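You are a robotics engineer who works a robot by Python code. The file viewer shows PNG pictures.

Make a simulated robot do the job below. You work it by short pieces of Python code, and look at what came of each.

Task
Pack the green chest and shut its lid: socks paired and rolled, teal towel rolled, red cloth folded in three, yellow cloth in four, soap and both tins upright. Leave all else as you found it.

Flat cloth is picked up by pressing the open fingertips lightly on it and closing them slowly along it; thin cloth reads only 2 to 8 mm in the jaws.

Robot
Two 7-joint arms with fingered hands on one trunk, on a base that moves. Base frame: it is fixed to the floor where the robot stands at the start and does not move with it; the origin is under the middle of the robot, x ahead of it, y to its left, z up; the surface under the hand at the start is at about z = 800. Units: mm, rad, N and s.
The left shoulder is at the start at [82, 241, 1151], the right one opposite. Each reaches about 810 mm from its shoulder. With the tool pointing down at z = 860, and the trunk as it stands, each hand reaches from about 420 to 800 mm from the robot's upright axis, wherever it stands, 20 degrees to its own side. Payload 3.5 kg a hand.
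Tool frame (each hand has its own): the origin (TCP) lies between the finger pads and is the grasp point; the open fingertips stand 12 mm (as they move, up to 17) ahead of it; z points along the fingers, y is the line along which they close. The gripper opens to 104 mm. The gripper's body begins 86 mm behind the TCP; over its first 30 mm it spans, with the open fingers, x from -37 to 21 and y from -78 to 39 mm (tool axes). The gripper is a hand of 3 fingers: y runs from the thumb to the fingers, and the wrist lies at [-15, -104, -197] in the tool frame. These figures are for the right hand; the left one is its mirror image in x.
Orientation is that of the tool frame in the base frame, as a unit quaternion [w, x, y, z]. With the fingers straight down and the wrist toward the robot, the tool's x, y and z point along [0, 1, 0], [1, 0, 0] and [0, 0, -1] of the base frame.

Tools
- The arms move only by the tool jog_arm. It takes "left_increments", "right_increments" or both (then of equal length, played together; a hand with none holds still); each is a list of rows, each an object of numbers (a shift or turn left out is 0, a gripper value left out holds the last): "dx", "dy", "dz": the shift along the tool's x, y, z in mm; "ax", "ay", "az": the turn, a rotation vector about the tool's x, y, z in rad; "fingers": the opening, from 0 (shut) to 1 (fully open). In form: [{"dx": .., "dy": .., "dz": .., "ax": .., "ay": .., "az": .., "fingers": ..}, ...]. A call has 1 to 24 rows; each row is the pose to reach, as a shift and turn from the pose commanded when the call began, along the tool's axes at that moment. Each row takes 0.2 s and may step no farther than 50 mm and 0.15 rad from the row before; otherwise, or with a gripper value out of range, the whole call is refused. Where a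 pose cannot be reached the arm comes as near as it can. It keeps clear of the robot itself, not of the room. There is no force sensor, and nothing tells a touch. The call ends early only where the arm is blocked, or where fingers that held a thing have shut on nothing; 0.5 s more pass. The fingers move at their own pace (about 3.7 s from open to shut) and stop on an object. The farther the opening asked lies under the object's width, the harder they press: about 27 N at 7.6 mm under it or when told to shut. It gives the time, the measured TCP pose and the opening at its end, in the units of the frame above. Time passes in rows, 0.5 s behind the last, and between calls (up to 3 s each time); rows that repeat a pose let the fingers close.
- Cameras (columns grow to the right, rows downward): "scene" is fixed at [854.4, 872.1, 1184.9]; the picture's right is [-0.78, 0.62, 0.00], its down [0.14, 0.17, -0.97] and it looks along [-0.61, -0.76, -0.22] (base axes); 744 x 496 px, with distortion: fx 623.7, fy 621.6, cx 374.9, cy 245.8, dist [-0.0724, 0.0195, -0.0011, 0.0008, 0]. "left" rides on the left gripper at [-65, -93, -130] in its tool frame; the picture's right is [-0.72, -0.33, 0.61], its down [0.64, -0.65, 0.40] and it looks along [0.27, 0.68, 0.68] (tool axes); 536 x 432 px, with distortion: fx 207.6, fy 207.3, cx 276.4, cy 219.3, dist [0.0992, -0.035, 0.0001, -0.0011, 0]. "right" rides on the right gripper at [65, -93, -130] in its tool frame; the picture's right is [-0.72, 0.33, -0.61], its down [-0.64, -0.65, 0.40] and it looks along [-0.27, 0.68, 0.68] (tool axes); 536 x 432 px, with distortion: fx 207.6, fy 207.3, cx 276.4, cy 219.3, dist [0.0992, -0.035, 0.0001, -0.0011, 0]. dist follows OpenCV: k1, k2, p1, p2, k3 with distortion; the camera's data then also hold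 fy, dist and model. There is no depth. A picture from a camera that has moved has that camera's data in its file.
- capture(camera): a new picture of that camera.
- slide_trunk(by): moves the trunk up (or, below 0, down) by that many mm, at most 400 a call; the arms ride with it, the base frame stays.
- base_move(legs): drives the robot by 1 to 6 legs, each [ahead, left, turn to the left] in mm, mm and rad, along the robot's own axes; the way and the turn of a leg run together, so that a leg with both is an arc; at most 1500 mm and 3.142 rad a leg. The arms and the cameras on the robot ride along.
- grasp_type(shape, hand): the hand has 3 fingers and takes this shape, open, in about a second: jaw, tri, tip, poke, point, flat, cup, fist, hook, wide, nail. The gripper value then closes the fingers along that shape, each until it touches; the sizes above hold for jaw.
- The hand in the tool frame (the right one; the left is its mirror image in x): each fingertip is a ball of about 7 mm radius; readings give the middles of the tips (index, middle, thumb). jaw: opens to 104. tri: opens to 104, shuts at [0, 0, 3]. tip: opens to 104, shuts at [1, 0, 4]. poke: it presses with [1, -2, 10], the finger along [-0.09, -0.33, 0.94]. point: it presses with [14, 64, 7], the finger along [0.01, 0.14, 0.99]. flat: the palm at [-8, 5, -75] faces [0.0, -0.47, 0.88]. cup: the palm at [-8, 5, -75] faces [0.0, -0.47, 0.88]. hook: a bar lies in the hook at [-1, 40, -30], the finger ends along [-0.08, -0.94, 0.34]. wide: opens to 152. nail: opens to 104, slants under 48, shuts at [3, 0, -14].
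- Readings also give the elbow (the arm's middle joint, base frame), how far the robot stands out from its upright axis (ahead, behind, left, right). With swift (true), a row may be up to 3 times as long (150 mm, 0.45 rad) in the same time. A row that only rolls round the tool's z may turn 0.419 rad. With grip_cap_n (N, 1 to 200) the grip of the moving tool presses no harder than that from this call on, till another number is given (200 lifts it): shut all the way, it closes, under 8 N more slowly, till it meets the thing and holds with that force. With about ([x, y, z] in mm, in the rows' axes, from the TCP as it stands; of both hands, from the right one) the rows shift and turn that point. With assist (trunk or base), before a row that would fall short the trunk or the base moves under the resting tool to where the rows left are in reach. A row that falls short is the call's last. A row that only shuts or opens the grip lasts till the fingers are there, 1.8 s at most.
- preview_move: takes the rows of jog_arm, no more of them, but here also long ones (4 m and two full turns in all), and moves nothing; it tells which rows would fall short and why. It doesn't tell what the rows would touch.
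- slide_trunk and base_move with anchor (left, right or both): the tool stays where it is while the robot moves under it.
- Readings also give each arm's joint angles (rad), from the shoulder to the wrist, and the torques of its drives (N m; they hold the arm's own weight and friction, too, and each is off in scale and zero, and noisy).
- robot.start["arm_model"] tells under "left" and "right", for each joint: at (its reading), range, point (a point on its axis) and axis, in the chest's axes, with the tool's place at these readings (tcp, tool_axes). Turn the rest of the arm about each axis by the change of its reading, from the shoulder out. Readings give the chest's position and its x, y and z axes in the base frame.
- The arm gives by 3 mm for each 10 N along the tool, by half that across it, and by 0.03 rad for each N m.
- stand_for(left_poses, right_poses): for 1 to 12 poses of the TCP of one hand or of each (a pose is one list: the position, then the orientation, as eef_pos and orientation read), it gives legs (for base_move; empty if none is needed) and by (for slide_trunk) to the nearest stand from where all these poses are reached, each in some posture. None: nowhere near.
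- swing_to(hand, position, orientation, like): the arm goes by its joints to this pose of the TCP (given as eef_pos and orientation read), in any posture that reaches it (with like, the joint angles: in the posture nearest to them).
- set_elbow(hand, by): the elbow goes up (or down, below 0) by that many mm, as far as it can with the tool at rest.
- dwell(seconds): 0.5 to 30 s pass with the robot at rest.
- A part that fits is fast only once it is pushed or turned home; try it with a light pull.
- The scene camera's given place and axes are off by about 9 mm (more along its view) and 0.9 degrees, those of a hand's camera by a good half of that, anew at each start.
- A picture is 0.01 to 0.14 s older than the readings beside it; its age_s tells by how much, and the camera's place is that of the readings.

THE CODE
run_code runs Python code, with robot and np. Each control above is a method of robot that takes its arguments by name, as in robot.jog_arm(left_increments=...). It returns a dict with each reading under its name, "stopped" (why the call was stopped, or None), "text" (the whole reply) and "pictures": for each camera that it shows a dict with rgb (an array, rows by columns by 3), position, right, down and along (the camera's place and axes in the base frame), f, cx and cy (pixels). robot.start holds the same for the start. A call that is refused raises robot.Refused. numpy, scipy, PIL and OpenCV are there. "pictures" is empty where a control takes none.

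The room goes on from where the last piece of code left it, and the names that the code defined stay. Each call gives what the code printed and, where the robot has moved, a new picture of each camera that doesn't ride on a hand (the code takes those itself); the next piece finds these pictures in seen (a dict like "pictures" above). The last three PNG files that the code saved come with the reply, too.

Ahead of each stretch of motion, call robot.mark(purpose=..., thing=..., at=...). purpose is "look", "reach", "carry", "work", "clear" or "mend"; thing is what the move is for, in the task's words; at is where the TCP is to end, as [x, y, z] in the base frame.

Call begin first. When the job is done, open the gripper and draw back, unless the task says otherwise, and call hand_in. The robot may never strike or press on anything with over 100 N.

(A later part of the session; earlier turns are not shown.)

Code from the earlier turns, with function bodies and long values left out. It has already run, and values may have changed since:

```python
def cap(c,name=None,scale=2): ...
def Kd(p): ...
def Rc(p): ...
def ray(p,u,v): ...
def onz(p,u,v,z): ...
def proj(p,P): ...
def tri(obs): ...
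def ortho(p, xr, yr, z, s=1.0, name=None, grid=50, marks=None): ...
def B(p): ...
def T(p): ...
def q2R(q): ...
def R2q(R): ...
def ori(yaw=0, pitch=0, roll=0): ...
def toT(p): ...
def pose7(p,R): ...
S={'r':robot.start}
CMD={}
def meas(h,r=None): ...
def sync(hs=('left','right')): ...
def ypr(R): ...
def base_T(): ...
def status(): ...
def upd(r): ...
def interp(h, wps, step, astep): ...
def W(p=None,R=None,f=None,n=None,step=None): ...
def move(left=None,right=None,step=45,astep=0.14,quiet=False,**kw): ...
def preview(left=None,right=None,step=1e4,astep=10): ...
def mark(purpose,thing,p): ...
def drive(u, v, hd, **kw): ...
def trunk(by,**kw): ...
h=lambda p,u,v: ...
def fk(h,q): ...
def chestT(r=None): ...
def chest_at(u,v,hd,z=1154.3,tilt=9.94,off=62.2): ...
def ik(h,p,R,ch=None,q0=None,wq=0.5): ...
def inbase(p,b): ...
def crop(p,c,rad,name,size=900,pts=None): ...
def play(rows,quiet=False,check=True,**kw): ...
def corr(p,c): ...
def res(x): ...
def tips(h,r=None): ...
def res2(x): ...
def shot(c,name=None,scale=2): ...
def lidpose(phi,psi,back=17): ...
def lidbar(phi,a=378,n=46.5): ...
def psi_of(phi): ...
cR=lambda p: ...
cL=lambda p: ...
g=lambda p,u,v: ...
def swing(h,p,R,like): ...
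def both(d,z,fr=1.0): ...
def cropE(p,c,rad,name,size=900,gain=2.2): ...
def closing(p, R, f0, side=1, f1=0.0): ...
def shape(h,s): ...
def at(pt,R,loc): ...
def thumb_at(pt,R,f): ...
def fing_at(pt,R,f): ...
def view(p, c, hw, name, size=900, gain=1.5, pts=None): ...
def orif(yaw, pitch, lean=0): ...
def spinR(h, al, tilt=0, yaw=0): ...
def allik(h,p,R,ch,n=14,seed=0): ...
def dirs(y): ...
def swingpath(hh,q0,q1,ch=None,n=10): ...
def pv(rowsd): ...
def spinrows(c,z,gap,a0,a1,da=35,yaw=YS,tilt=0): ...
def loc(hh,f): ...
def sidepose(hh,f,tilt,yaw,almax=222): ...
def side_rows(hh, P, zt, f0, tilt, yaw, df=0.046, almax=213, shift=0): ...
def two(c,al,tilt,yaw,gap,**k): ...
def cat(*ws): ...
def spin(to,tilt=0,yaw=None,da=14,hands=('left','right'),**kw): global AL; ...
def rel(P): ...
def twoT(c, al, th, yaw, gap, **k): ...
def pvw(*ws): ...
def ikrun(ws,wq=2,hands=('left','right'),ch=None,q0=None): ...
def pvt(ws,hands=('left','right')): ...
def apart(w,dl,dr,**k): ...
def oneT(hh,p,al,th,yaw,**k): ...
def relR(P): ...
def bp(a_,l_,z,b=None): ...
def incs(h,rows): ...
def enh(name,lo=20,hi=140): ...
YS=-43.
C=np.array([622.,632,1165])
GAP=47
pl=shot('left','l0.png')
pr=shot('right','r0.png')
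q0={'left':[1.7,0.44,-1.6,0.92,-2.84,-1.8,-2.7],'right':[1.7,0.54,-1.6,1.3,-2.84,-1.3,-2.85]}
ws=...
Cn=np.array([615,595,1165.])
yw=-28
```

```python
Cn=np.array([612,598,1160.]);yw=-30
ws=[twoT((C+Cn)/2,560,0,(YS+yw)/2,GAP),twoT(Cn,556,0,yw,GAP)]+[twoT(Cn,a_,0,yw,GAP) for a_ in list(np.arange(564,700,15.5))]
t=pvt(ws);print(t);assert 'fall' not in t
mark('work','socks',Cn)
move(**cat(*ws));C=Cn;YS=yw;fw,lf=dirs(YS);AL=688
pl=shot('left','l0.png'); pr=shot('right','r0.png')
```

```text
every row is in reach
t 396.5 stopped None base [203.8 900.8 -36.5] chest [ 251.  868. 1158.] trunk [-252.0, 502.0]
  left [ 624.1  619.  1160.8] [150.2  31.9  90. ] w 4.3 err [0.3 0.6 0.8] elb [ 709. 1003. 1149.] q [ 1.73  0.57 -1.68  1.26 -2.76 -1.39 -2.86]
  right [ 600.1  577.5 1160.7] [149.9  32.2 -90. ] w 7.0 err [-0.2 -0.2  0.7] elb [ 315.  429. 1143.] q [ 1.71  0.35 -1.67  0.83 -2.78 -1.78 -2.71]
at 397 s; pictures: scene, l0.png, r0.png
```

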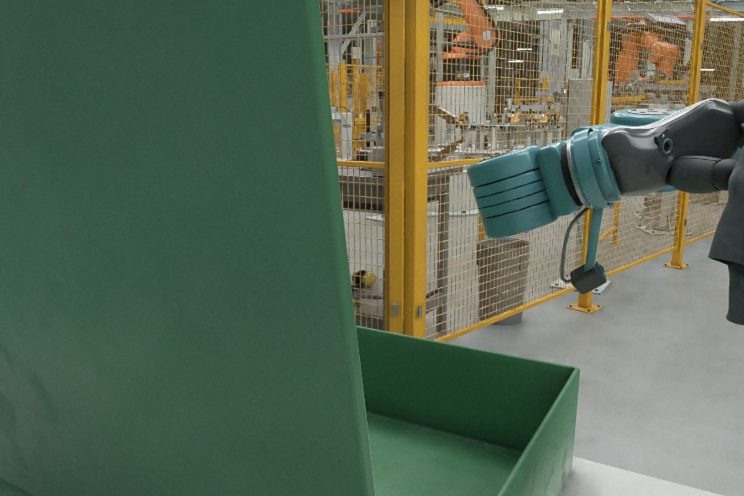

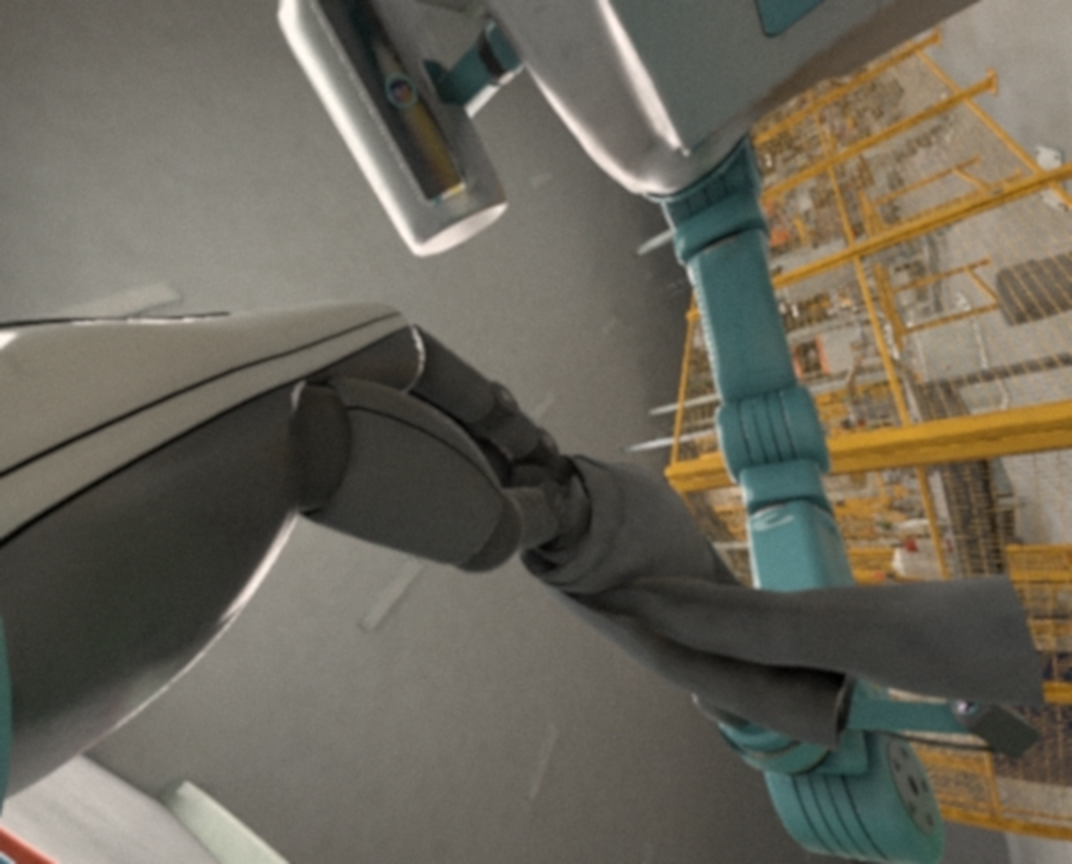

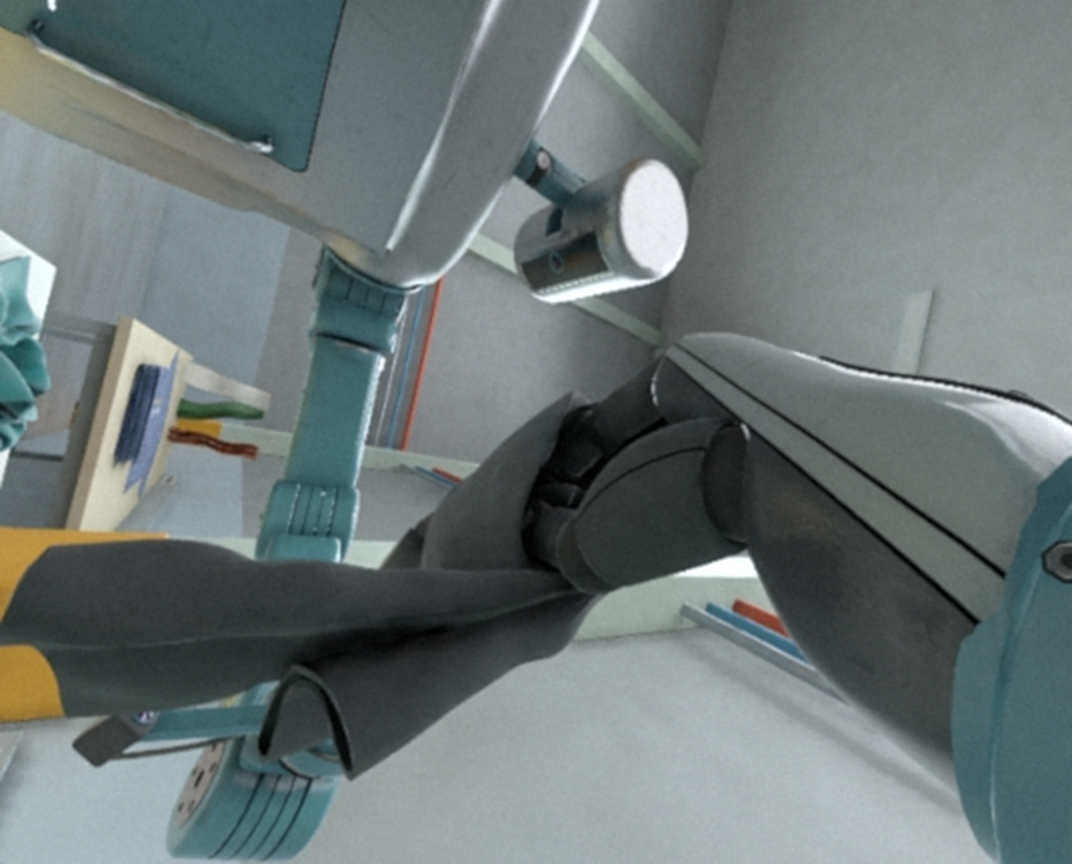

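```python
ps=shot('scene')
for a_,b_ in (((1010,575),(50,548)),((1045,700),(60,715)),((1045,700),(0,625)),((835,745),(352,777)),((835,745),(265,757)),((850,680),(295,665))):
    X,e=tri([(pl,a_[0]/2,a_[1]/2),(pr,b_[0]/2,b_[1]/2)]);print(a_,b_,rel(X),e)
for a_,b_ in (((709,258),(352,777)),((709,258),(295,665)),((728,320),(0,625)),((728,320),(50,548))):
    X,e=tri([(ps,*a_),(pr,b_[0]/2,b_[1]/2)]);print(a_,b_,rel(X),e)
```

```text
(1010, 575) (50, 548) [  16.  -34. -123.] [array([2.5, 1.1]), array([ 3.8, -1.4])]
(1045, 700) (60, 715) [  46.   -7. -118.] [array([-0.6, -1.6]), array([-0.6,  1.6])]
(1045, 700) (0, 625) [  40.  -71. -122.] [array([ -9. , -10.7]), array([-22.8,  25.4])]
(835, 745) (352, 777) [ 65. -45. -70.] [array([-1.4, -2.2]), array([-1.9,  3.8])]
(835, 745) (265, 757) [ 62.   0. -78.] [array([-0.1, -0.1]), array([-0.1,  0.1])]
(850, 680) (295, 665) [ 44. -32. -80.] [array([-0.4, -4.6]), array([-0.4,  6.2])]
(709, 258) (352, 777) [ 61. -59. -72.] [array([0.1, 2. ]), array([ 4.3, -1.4])]
(709, 258) (295, 665) [ 42. -71. -81.] [array([-0.3,  8.1]), array([20.8, -5.5])]
(728, 320) (0, 625) [  32.  -58. -121.] [array([-0.9,  1.6]), array([ 6.7, -2. ])]
(728, 320) (50, 548) [  23.  -62. -121.] [array([ 0.9, -2.2]), array([-9. ,  1.9])]
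at 397 s; pictures: none, as the robot has not moved
```

```python
CL_=C+[0,0,-70]
wR=twoT(CL_,686,6,YS,GAP)['right']
wL=[W(CMD['left'][0]+lf*70),W(CMD['left'][0]+lf*190-fw*40+[0,0,20],spinR('left',660,0,YS))]
print(pvt([{'left':W(wL[0]['p'],CMD['left'][1]),'right':{'p':CMD['right'][0],'R':CMD['right'][1]}},{'left':wL[1],'right':wR}]))
q0,e,_=ik('left',wL[1]['p'],wL[1]['R'],wq=2);print(q0.round(2),e)
PG=CL_-lf*5;RG=ori(YS,-25,-10)
PH=PG-RG[:,2]*75+lf*40
qg,e,_=ik('left',PH,RG,None,[2.0,0.4,-1.6,1.3,1.6,-1.5,1.0],wq=3);print(PH.round(),qg.round(2),e)
swingpath('left',q0,qg)
ikrun([{'left':W(PG,RG)}],hands=('left',),q0={'left':qg});print(wR['p'])
```

```text
every row is in reach
[ 1.73  1.14 -1.75  1.59 -2.57 -1.49 -2.46] 0.01850514199853305
[ 663.  624. 1157.] [ 2.16  0.29 -1.49  1.2   1.77 -1.67  1.16] 0.019065477048898508
0.0 tcp [ 684.  803. 1180.] cam [ 741.  920. 1067.] wr [ 839.  941. 1097.] fing [ 658.  818. 1232.]
0.1 tcp [ 717.  809. 1282.] cam [ 737.  912. 1145.] wr [ 840.  908. 1123.] fing [ 723.  829. 1338.]
0.2 tcp [ 771.  835. 1361.] cam [ 760.  917. 1210.] wr [ 837.  876. 1151.] fing [ 806.  853. 1405.]
0.3 tcp [ 841.  866. 1402.] cam [ 800.  922. 1244.] wr [ 829.  844. 1180.] fing [ 895.  874. 1427.]
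0.4 tcp [ 913.  886. 1399.] cam [ 840.  911. 1245.] wr [ 818.  815. 1209.] fing [ 972.  878. 1405.]
0.5 tcp [ 968.  882. 1355.] cam [ 858.  875. 1223.] wr [ 803.  786. 1239.] fing [1023.  856. 1354.]
0.6 tcp [ 989.  848. 1288.] cam [ 843.  816. 1201.] wr [ 785.  760. 1268.] fing [1036.  810. 1287.]
0.7 tcp [ 964.  790. 1217.] cam [ 797.  748. 1199.] wr [ 762.  735. 1297.] fing [1007.  749. 1221.]
0.8 tcp [ 892.  723. 1164.] cam [ 735.  684. 1223.] wr [ 736.  712. 1325.] fing [ 938.  685. 1167.]
0.9 tcp [ 786.  664. 1143.] cam [ 672.  635. 1269.] wr [ 708.  692. 1351.] fing [ 835.  630. 1136.]
1.0 tcp [ 663.  624. 1157.] cam [ 620.  601. 1322.] wr [ 676.  673. 1375.] fing [ 710.  597. 1132.]
left [ 2.07  0.23 -1.54  1.38  1.7  -1.54  1.37] 0.0 elb [ 662.  915. 1253.] wr [ 622.  643. 1308.] cam [ 567.  570. 1256.]
[ 600.31436773  577.75989119 1087.54358111]
at 397 s; pictures: scene
```

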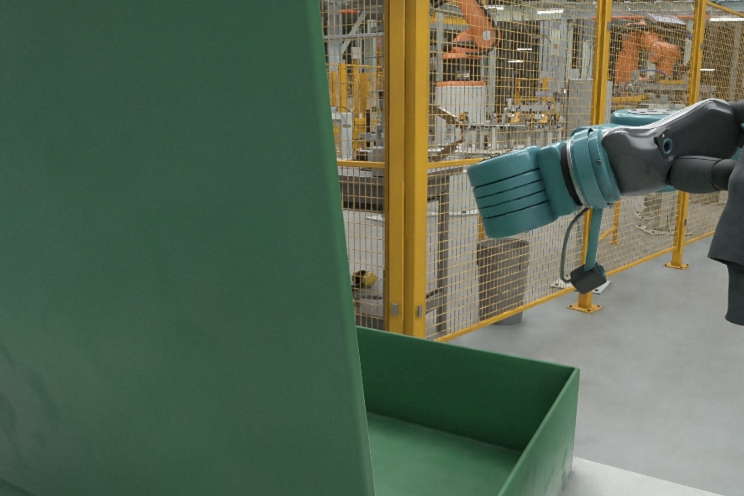

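```python
qg,e,_=ik('left',PH,RG,None,[2.1,0.3,-1.5,1.2,-1.4,1.6,-2.0],wq=3);print(PH.round(),qg.round(2),e)
swingpath('left',q0,qg)
ikrun([{'left':W(PG,RG)}],hands=('left',),q0={'left':qg})
# placing in the chest from a stand in front of it
for st in ((110,130,0),(130,420,-30)):
    ch=chest_at(*st,1156,9.7,60.5)
    for yw in (0,-30):
        print(st,yw);ikrun([{'left':W([600,330,1050],ori(yw,0,0))},{'left':W([600,330,900],ori(yw,25,0))},{'left':W([620,330,838],ori(yw,45,0))}],hands=('left',),q0={'left':qg},ch=ch)
```

```text
[ 663.  624. 1157.] [ 2.16  0.29 -1.49  1.2  -1.38  1.67 -1.98] 0.004006184796558287
0.0 tcp [ 684.  803. 1180.] cam [ 741.  920. 1067.] wr [ 839.  941. 1097.] fing [ 658.  818. 1232.]
0.1 tcp [ 727.  733. 1206.] cam [ 744.  871. 1103.] wr [ 840.  908. 1123.] fing [ 706.  738. 1262.]
0.2 tcp [ 769.  676. 1225.] cam [ 746.  824. 1140.] wr [ 837.  876. 1151.] fing [ 758.  670. 1283.]
0.3 tcp [ 806.  629. 1234.] cam [ 746.  780. 1177.] wr [ 829.  844. 1180.] fing [ 807.  614. 1292.]
0.4 tcp [ 831.  592. 1232.] cam [ 744.  740. 1211.] wr [ 818.  815. 1209.] fing [ 845.  571. 1286.]
0.5 tcp [ 841.  567. 1220.] cam [ 738.  704. 1242.] wr [ 803.  786. 1239.] fing [ 868.  539. 1266.]
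0.6 tcp [ 833.  552. 1202.] cam [ 727.  672. 1268.] wr [ 785.  760. 1268.] fing [ 870.  519. 1235.]
0.7 tcp [ 807.  549. 1181.] cam [ 710.  644. 1288.] wr [ 762.  735. 1297.] fing [ 852.  514. 1200.]
0.8 tcp [ 766.  560. 1163.] cam [ 687.  622. 1303.] wr [ 736.  712. 1324.] fing [ 815.  525. 1167.]
0.9 tcp [ 716.  585. 1154.] cam [ 656.  607. 1314.] wr [ 707.  692. 1351.] fing [ 765.  553. 1142.]
1.0 tcp [ 663.  624. 1157.] cam [ 620.  601. 1322.] wr [ 676.  673. 1375.] fing [ 710.  597. 1132.]
left [ 2.07  0.23 -1.53  1.38 -1.44  1.54 -1.77] 0.0 elb [ 662.  915. 1253.] wr [ 622.  643. 1308.] cam [ 567.  570. 1256.]
(110, 130, 0) 0
left [ 2.05  0.95 -1.58  2.18 -1.9   1.45 -1.89] 0.0 elb [ 381.  598. 1213.] wr [ 496.  345. 1247.] cam [ 507.  265. 1180.]
left [ 2.21  0.59 -2.55  2.39 -2.84  1.34 -0.87] 21.4 elb [ 433.  525. 1248.] wr [ 434.  325. 1053.] cam [461. 265. 979.]
left [ 1.87  0.22 -2.55  2.14 -2.84  1.82 -0.59] 71.2 elb [ 489.  421. 1166.] wr [424. 256. 949.] cam [462. 265. 864.]
(110, 130, 0) -30
left [ 1.97  1.06 -1.51  2.09 -1.68  1.19 -2.57] 0.0 elb [ 358.  619. 1194.] wr [ 517.  395. 1247.] cam [ 487.  320. 1180.]
left [ 1.12  1.27 -1.34  2.28 -2.84  0.57 -2.09] 0.2 elb [ 288.  651. 1090.] wr [ 454.  432. 1035.] cam [447. 343. 979.]
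left [ 0.09  0.82 -0.39  1.99 -2.84  0.11 -2.74] 0.1 elb [199. 583. 937.] wr [443. 450. 904.] cam [451. 353. 864.]
(130, 420, -30) 0
left [ 2.15  0.63 -1.65  2.2  -1.79  1.81 -1.13] 0.0 elb [ 605.  603. 1253.] wr [ 496.  345. 1247.] cam [ 507.  265. 1180.]
left [ 1.9   0.28 -2.2   2.3  -2.41  1.99 -0.53] 0.0 elb [ 606.  495. 1183.] wr [ 422.  345. 1035.] cam [461. 265. 979.]
left [ 1.81 -0.05 -2.55  2.03 -2.4   1.99 -0.23] 21.8 elb [ 565.  411. 1151.] wr [418. 332. 927.] cam [462. 265. 864.]
(130, 420, -30) -30
left [ 2.07  0.84 -1.55  2.29 -1.88  1.55 -1.68] 0.0 elb [ 605.  660. 1225.] wr [ 517.  395. 1247.] cam [ 487.  320. 1180.]
left [ 2.16  0.37 -2.55  2.49 -2.84  1.56 -0.65] 9.2 elb [ 603.  534. 1247.] wr [ 451.  421. 1041.] cam [447. 343. 979.]
left [ 1.81  0.12 -2.55  2.22 -2.84  1.99 -0.51] 57.8 elb [ 592.  454. 1150.] wr [417. 381. 943.] cam [451. 353. 864.]
at 397 s; pictures: none, as the robot has not moved
```

```python
CL_=C-fw*25+[0,0,-110]
wR=twoT(CL_,684,6,YS,GAP)['right']
print(pvt([{'left':W(wL[0]['p'],CMD['left'][1]),'right':{'p':CMD['right'][0],'R':CMD['right'][1]}},{'left':wL[1],'right':wR}]))
PG=CL_-lf*8;RG=ori(YS,-42,-6)
PH=PG-RG[:,2]*80+lf*30
qg,e,_=ik('left',PH,RG,None,[2.1,0.3,-1.5,1.2,-1.4,1.6,-2.0],wq=3);print(PH.round(),qg.round(2),e)
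swingpath('left',q0,qg,n=5)
ikrun([{'left':W(PG,RG)}],hands=('left',),q0={'left':qg});print(wR['p'])
for st in ((200,560,-30),(170,480,-25),(140,400,-15)):
    ch=chest_at(*st,1156,9.7,60.5)
    for yw in (-8,):
        print(st,yw);ikrun([{'left':W([720,400,1050],ori(yw,0,0))},{'left':W([770,335,930],ori(yw,18,0))},{'left':W([830,335,838],ori(yw,26,0))}],hands=('left',),q0={'left':qg},ch=ch)
```

```text
every row is in reach
[ 652.  610. 1109.] [ 2.04  0.07 -1.5   0.79 -1.29  1.83 -2.18] 0.10307164094152961
0.0 tcp [ 684.  803. 1180.] cam [ 741.  920. 1067.] wr [ 839.  941. 1097.] fing [ 658.  818. 1232.]
0.2 tcp [ 799.  662. 1210.] cam [ 763.  810. 1128.] wr [ 849.  868. 1141.] fing [ 788.  654. 1268.]
0.4 tcp [ 882.  577. 1193.] cam [ 777.  713. 1185.] wr [ 841.  797. 1189.] fing [ 900.  553. 1245.]
0.6 tcp [ 882.  540. 1139.] cam [ 767.  636. 1225.] wr [ 814.  729. 1238.] fing [ 925.  508. 1166.]
0.8 tcp [ 789.  550. 1094.] cam [ 723.  581. 1251.] wr [ 772.  668. 1284.] fing [ 839.  518. 1086.]
1.0 tcp [ 652.  610. 1109.] cam [ 645.  555. 1272.] wr [ 715.  615. 1324.] fing [ 690.  588. 1069.]
left [ 1.95  0.14 -1.52  1.18 -1.3   1.68 -1.89] 0.0 elb [ 655.  884. 1218.] wr [ 650.  608. 1264.] cam [ 580.  548. 1213.]
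[ 578.66373263  590.25989119 1047.54358111]
(200, 560, -30) -8
left [ 2.02  0.51 -1.59  1.88 -1.94  1.71 -1.44] 0.1 elb [ 682.  701. 1229.] wr [ 619.  429. 1247.] cam [ 619.  349. 1180.]
left [ 1.8   0.3  -1.86  1.7  -2.48  1.57 -1.22] 0.0 elb [ 677.  634. 1162.] wr [ 613.  372. 1085.] cam [ 634.  289. 1025.]
left [ 1.62  0.24 -2.02  1.42 -2.76  1.38 -1.11] 0.0 elb [ 669.  621. 1103.] wr [654. 375. 969.] cam [682. 290. 914.]
(170, 480, -25) -8
left [ 2.    0.66 -1.56  1.95 -1.97  1.65 -1.6 ] 0.1 elb [ 637.  707. 1218.] wr [ 619.  429. 1247.] cam [ 619.  349. 1180.]
left [ 1.75  0.46 -1.81  1.82 -2.57  1.51 -1.34] 0.0 elb [ 647.  643. 1149.] wr [ 613.  372. 1085.] cam [ 634.  289. 1025.]
left [ 1.63  0.37 -2.04  1.52 -2.84  1.29 -1.14] 0.0 elb [ 640.  618. 1107.] wr [654. 375. 969.] cam [682. 290. 914.]
(140, 400, -15) -8
left [ 1.98  0.65 -1.56  1.85 -1.97  1.51 -1.82] 0.1 elb [ 563.  702. 1213.] wr [ 619.  429. 1247.] cam [ 619.  349. 1180.]
left [ 1.7   0.47 -1.74  1.75 -2.62  1.34 -1.51] 0.0 elb [ 580.  645. 1137.] wr [ 613.  372. 1085.] cam [ 634.  289. 1025.]
left [ 1.69  0.3  -2.14  1.41 -2.84  1.06 -1.14] 0.1 elb [ 581.  598. 1122.] wr [654. 375. 969.] cam [682. 290. 914.]
at 397 s; pictures: scene
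```

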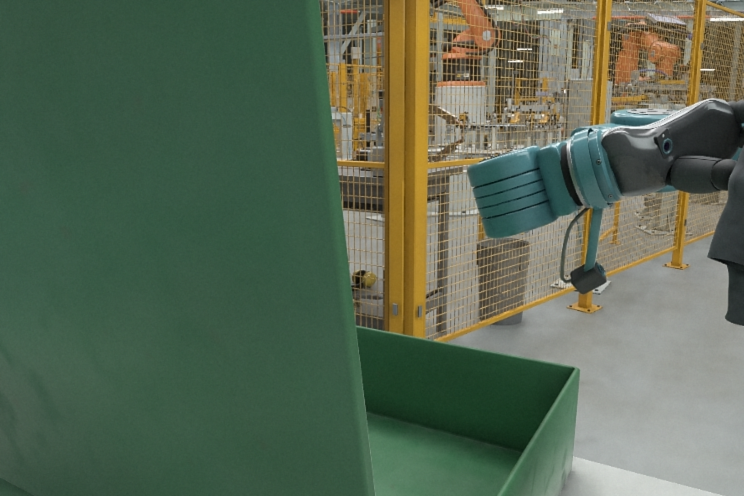

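```python
w=twoT(CL_,684,8,YS,GAP)
wl1=W(w['left']['p']-w['left']['R'][:,2]*55,w['left']['R'],n=4)
t=pvt([w,{'left':wl1,'right':w['right']}]);print(t);assert 'fall' not in t
mark('work','socks',wl1['p'])
move(left=[w['left']|{'n':4},W(f=0.17,n=4),wl1],right=[w['right']|{'n':4}])
pl=shot('left','l0.png'); pr=shot('right','r0.png')
```

```text
every row is in reach
t 400.7 stopped None base [203.8 900.8 -36.5] chest [ 251.  868. 1159.] trunk [-252.0, 502.0]
  left [ 629.3  677.8 1061.6] [155.8  35.6  80.3] w 16.4 err [ 0.1 -0.   0.7] elb [ 711. 1053. 1127.] q [ 1.65  0.74 -1.82  1.38 -2.84 -1.42 -2.92]
  right [ 578.3  590.6 1046.6] [155.7  35.5 -99.8] w 7.0 err [-0.5  0.3 -0.1] elb [ 308.  441. 1065.] q [ 1.44  0.33 -1.66  0.82 -2.81 -1.87 -2.93]
at 401 s; pictures: scene, l0.png, r0.png
```

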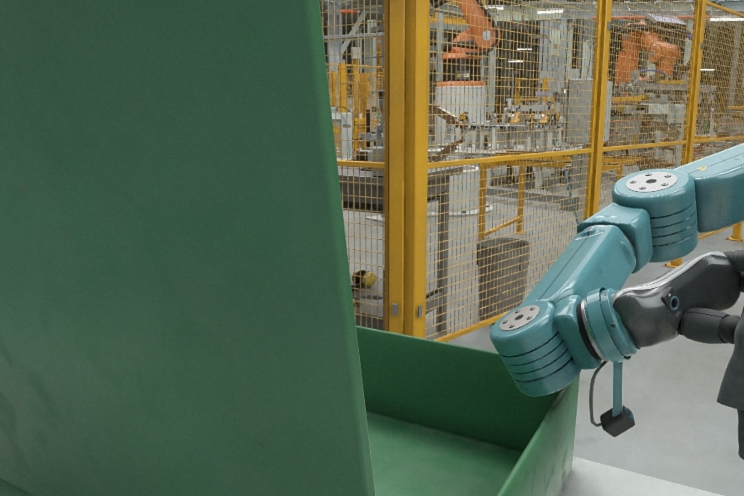

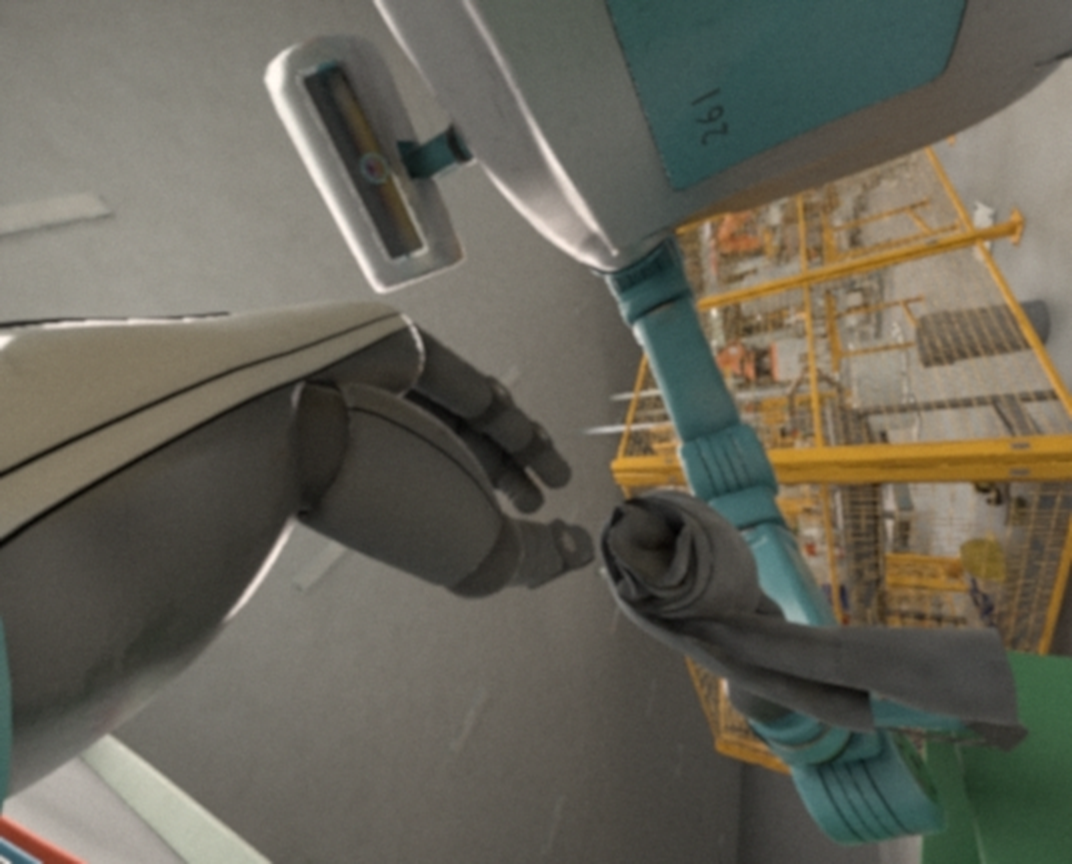

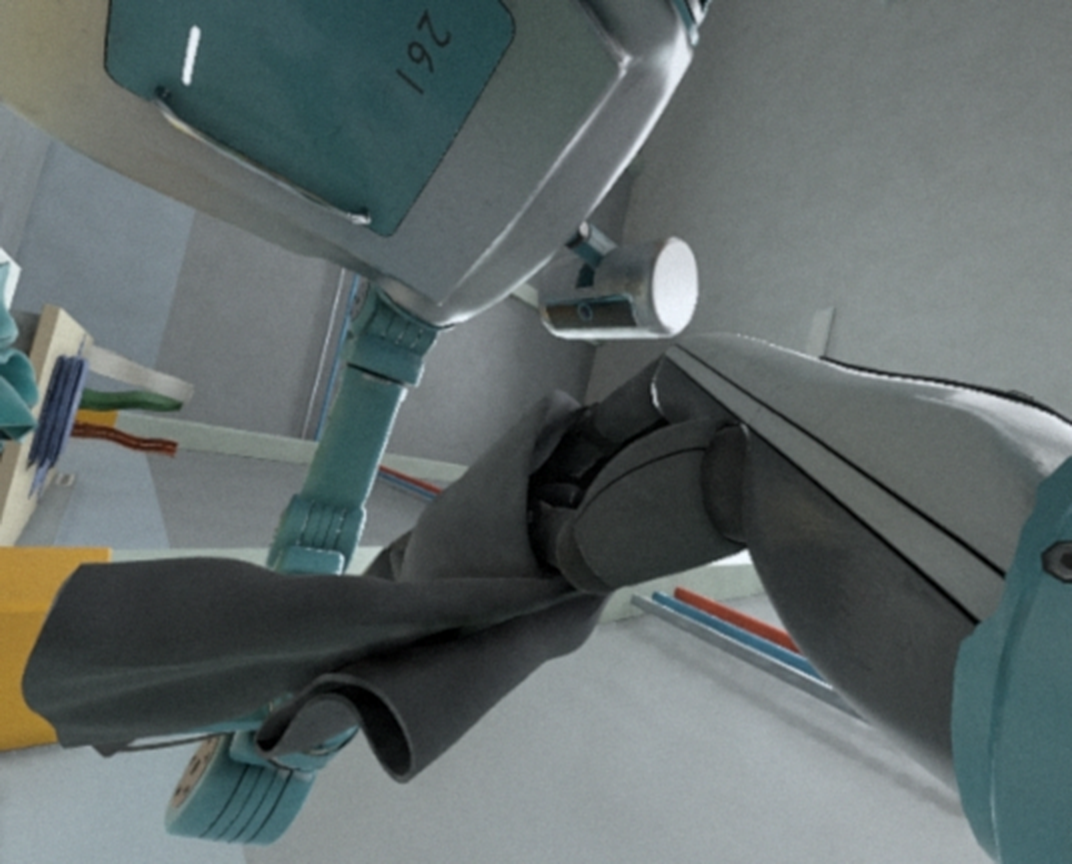

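```python
mark('reach','socks',PH)
w1=W(CMD['left'][0]+lf*75+[0,0,60],spinR('left',645,0,YS),f=0.95)
move(left=[w1])
for PH_,RH_ in ((PG-RG[:,2]*85+lf*30,RG),(PG+[0,0,110]+lf*60+fw*30,ori(YS,-25,-10))):
    qg,e,_=ik('left',PH_,RH_,None,[2.1,0.3,-1.5,1.2,-1.4,1.6,-2.0],wq=3);print(PH_.round(),qg.round(2),e)
    swingpath('left',S['r']['left_joint angles'],qg,n=8)
```

```text
t 402.8 stopped None base [203.8 900.8 -36.5] chest [ 251.  868. 1158.] trunk [-252.0, 502.0]
  left [ 666.8  743.3 1121.1] [149.9  75.1  90.3] w 96.7 err [0.1 0.5 0.2] elb [ 700. 1134. 1125.] q [ 1.62  1.   -1.83  1.62 -2.44 -1.37 -2.52]
  right [ 578.4  590.6 1046.8] [155.7  35.5 -99.8] w 7.0 err [-0.4  0.3  0.1] elb [ 307.  440. 1064.] q [ 1.44  0.33 -1.66  0.82 -2.81 -1.87 -2.92]
[ 655.  609. 1113.] [ 2.05  0.05 -1.5   0.75 -1.3   1.84 -2.21] 0.12103655606171075
0.0 tcp [ 667.  743. 1122.] cam [ 698.  875. 1015.] wr [ 801.  893. 1024.] fing [ 653.  751. 1180.]
0.1 tcp [ 733.  652. 1124.] cam [ 718.  807. 1049.] wr [ 814.  850. 1057.] fing [ 725.  644. 1183.]
0.2 tcp [ 797.  587. 1122.] cam [ 736.  745. 1087.] wr [ 820.  808. 1094.] fing [ 800.  565. 1178.]
0.4 tcp [ 844.  546. 1112.] cam [ 749.  690. 1125.] wr [ 819.  768. 1133.] fing [ 862.  515. 1160.]
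0.5 tcp [ 862.  527. 1096.] cam [ 753.  644. 1161.] wr [ 811.  730. 1174.] fing [ 895.  491. 1131.]
0.6 tcp [ 847.  525. 1081.] cam [ 745.  607. 1193.] wr [ 796.  696. 1215.] fing [ 891.  488. 1098.]
0.8 tcp [ 800.  538. 1073.] cam [ 725.  579. 1223.] wr [ 776.  665. 1255.] fing [ 848.  503. 1070.]
0.9 tcp [ 731.  566. 1082.] cam [ 692.  561. 1250.] wr [ 749.  637. 1293.] fing [ 777.  536. 1058.]
1.0 tcp [ 655.  609. 1113.] cam [ 648.  554. 1276.] wr [ 718.  614. 1327.] fing [ 693.  587. 1073.]
[ 642.  641. 1160.] [ 2.18  0.34 -1.48  1.35 -1.35  1.68 -1.89] 0.017763402952473594
0.0 tcp [ 667.  743. 1122.] cam [ 698.  875. 1015.] wr [ 801.  893. 1024.] fing [ 653.  751. 1180.]
0.1 tcp [ 711.  665. 1139.] cam [ 704.  819. 1061.] wr [ 803.  855. 1065.] fing [ 704.  659. 1199.]
0.2 tcp [ 751.  606. 1152.] cam [ 708.  768. 1111.] wr [ 799.  821. 1110.] fing [ 755.  587. 1209.]
0.4 tcp [ 778.  566. 1156.] cam [ 707.  724. 1160.] wr [ 789.  789. 1156.] fing [ 795.  537. 1206.]
0.5 tcp [ 785.  544. 1154.] cam [ 701.  685. 1206.] wr [ 773.  762. 1203.] fing [ 815.  508. 1192.]
0.6 tcp [ 772.  540. 1148.] cam [ 688.  654. 1246.] wr [ 752.  738. 1249.] fing [ 811.  501. 1170.]
0.8 tcp [ 739.  555. 1143.] cam [ 667.  631. 1279.] wr [ 724.  718. 1294.] fing [ 784.  516. 1148.]
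0.9 tcp [ 693.  589. 1145.] cam [ 637.  619. 1305.] wr [ 692.  702. 1338.] fing [ 740.  554. 1133.]
1.0 tcp [ 642.  641. 1160.] cam [ 600.  617. 1326.] wr [ 655.  690. 1378.] fing [ 689.  613. 1135.]
at 403 s; pictures: scene
```

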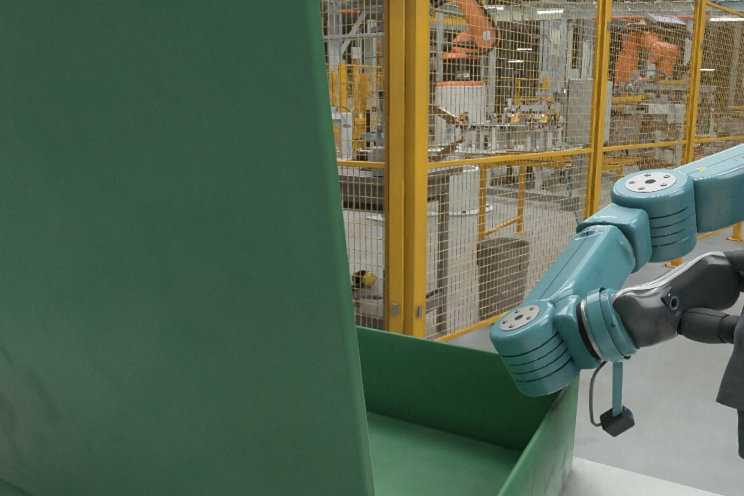

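```python
swing('left',PH_,RH_,qg)
pl=shot('left','l0.png'); pr=shot('right')
C=CL_.copy()
vl=view(pl,C,90,'a.png',gain=1,pts=[C,C+lf*30,C-lf*30,C-lf*60,C+fw*30,C-fw*30]);enh('a.png',30,170)
```

```text
goal [ 2.18  0.34 -1.48  1.35 -1.35  1.68 -1.89] 0.0 path [[751.0, 606.0, 1152.0], [785.0, 544.0, 1154.0], [739.0, 555.0, 1143.0]]
t 407.2 stopped None base [203.8 900.8 -36.5] chest [ 251.  869. 1159.] trunk [-252.0, 502.0]
  left [ 642.7  640.  1160. ] [-30.  -25.   -9.9] w 96.7 err [0. 0. 0.] elb [ 668.  951. 1280.] q [ 2.17  0.34 -1.46  1.34 -1.37  1.68 -1.89]
  right [ 578.3  591.1 1046.8] [155.7  35.5 -99.7] w 7.0 err [-0.4  0.7  0.1] elb [ 308.  441. 1065.] q [ 1.44  0.32 -1.66  0.81 -2.81 -1.88 -2.93]
at 407 s; pictures: scene, l0.png, a.png
```

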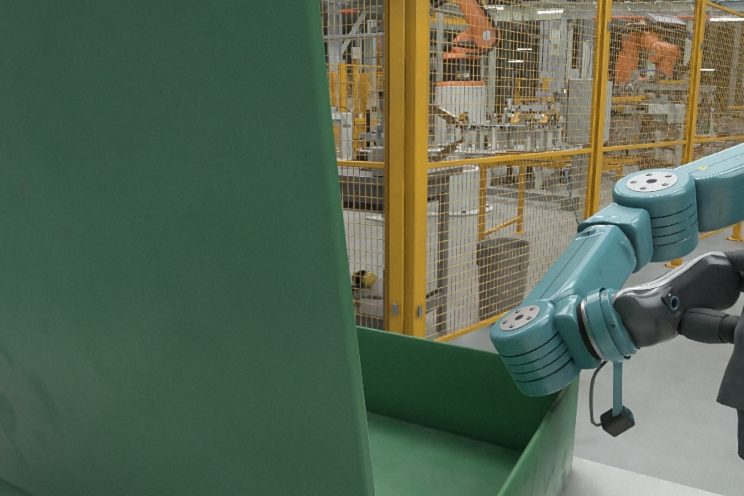

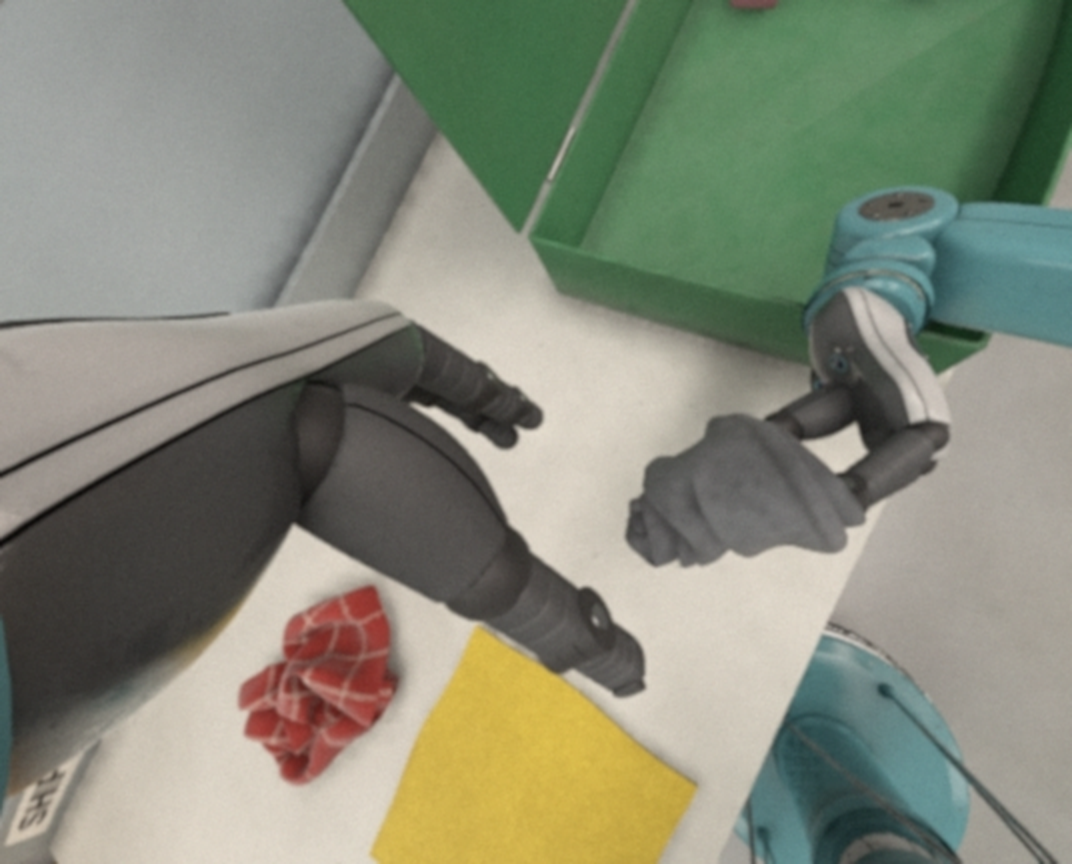

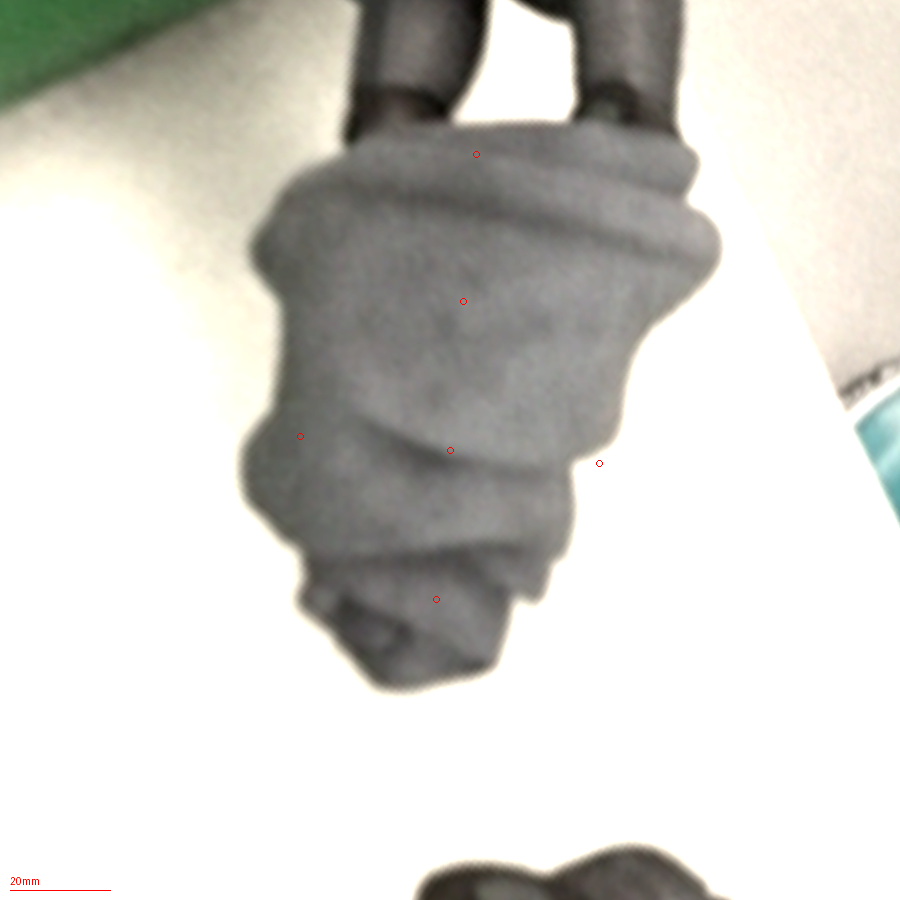

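```python
RG=ori(YS,-42,-2);PG=C-lf*12+fw*3+RG[:,2]*7
ws=[W(PG-RG[:,2]*70+lf*5,RG,f=1.0,n=4),W(PG-RG[:,2]*25,RG,n=2),W(PG,RG,n=2)]
t=pvt([{'left':w} for w in ws],('left',));print(t);assert 'fall' not in t
mark('reach','socks',PG)
move(left=ws,quiet=True)
move(left=[W(f=0.2,n=3)],grip_cap_n=5)
pl=shot('left','l0.png'); pr=shot('right','r0.png')
```

```text
every row is in reach
t 411.2 stopped None base [203.8 900.8 -36.5] chest [ 250.  868. 1159.] trunk [-252.0, 502.0]
  left [ 583.3  601.1 1044.1] [-30.  -42.2  -2. ] w 32.8 err [ 0.5  0.4 -0.7] elb [ 644.  869. 1218.] q [ 1.94  0.08 -1.54  1.11 -1.32  1.72 -1.95]
  right [ 577.7  590.2 1047.3] [155.8  35.5 -99.7] w 7.0 err [-1.  -0.1  0.6] elb [ 308.  441. 1065.] q [ 1.44  0.33 -1.66  0.81 -2.81 -1.88 -2.92]
at 412 s; pictures: scene, l0.png, r0.png
```

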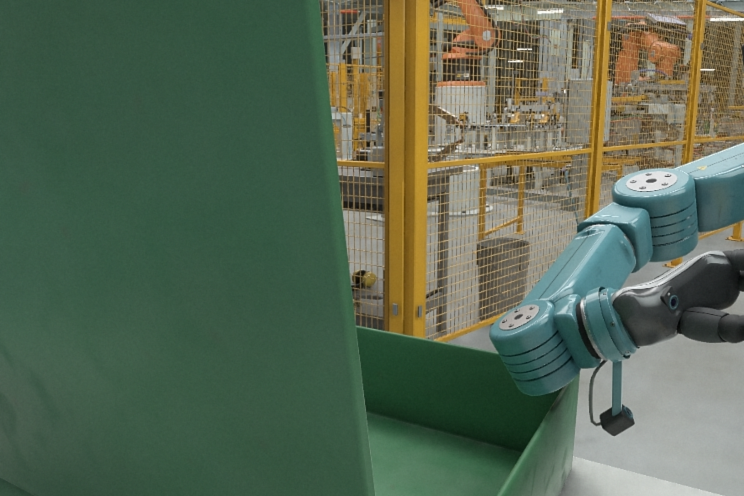

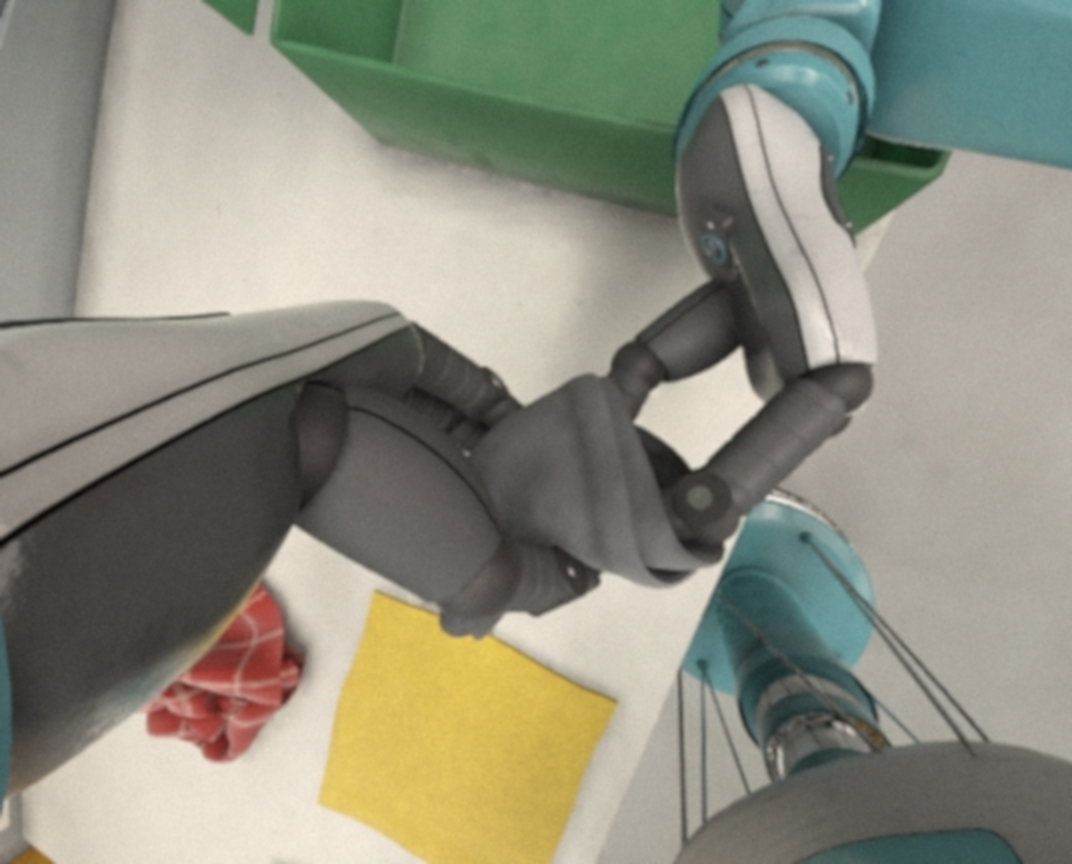

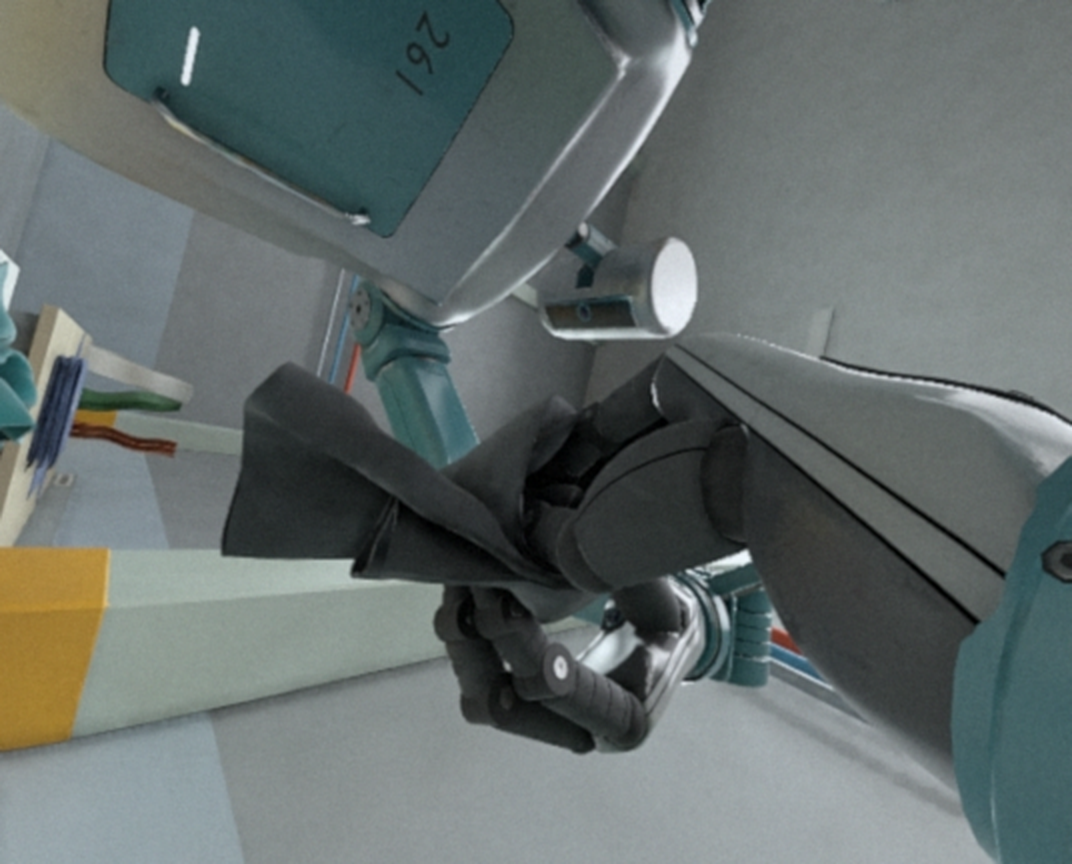

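```python
ax=CMD['right'][1][:,2]
mark('carry','socks',PG+ax*80)
move(right=[W(f=0.16,n=4)],left=[W(n=4),W(PG+ax*35,n=4),W(PG+ax*80,n=3)])
pl=shot('left','l0.png'); pr=shot('right','r0.png')
```

```text
t 415.0 stopped None base [203.8 900.8 -36.5] chest [ 250.  868. 1159.] trunk [-252.0, 502.0]
  left [ 622.6  669.  1055.9] [-30.2 -42.3  -2.1] w 22.2 err [ 0.3 -0.3 -0. ] elb [ 682.  936. 1220.] q [ 1.95  0.33 -1.51  1.35 -1.3   1.75 -1.95]
  right [ 578.2  590.7 1046.6] [155.7  35.5 -99.8] w 16.0 err [-0.5  0.3 -0.1] elb [ 309.  441. 1065.] q [ 1.44  0.32 -1.66  0.81 -2.81 -1.88 -2.93]
at 415 s; pictures: scene, l0.png, r0.png
```

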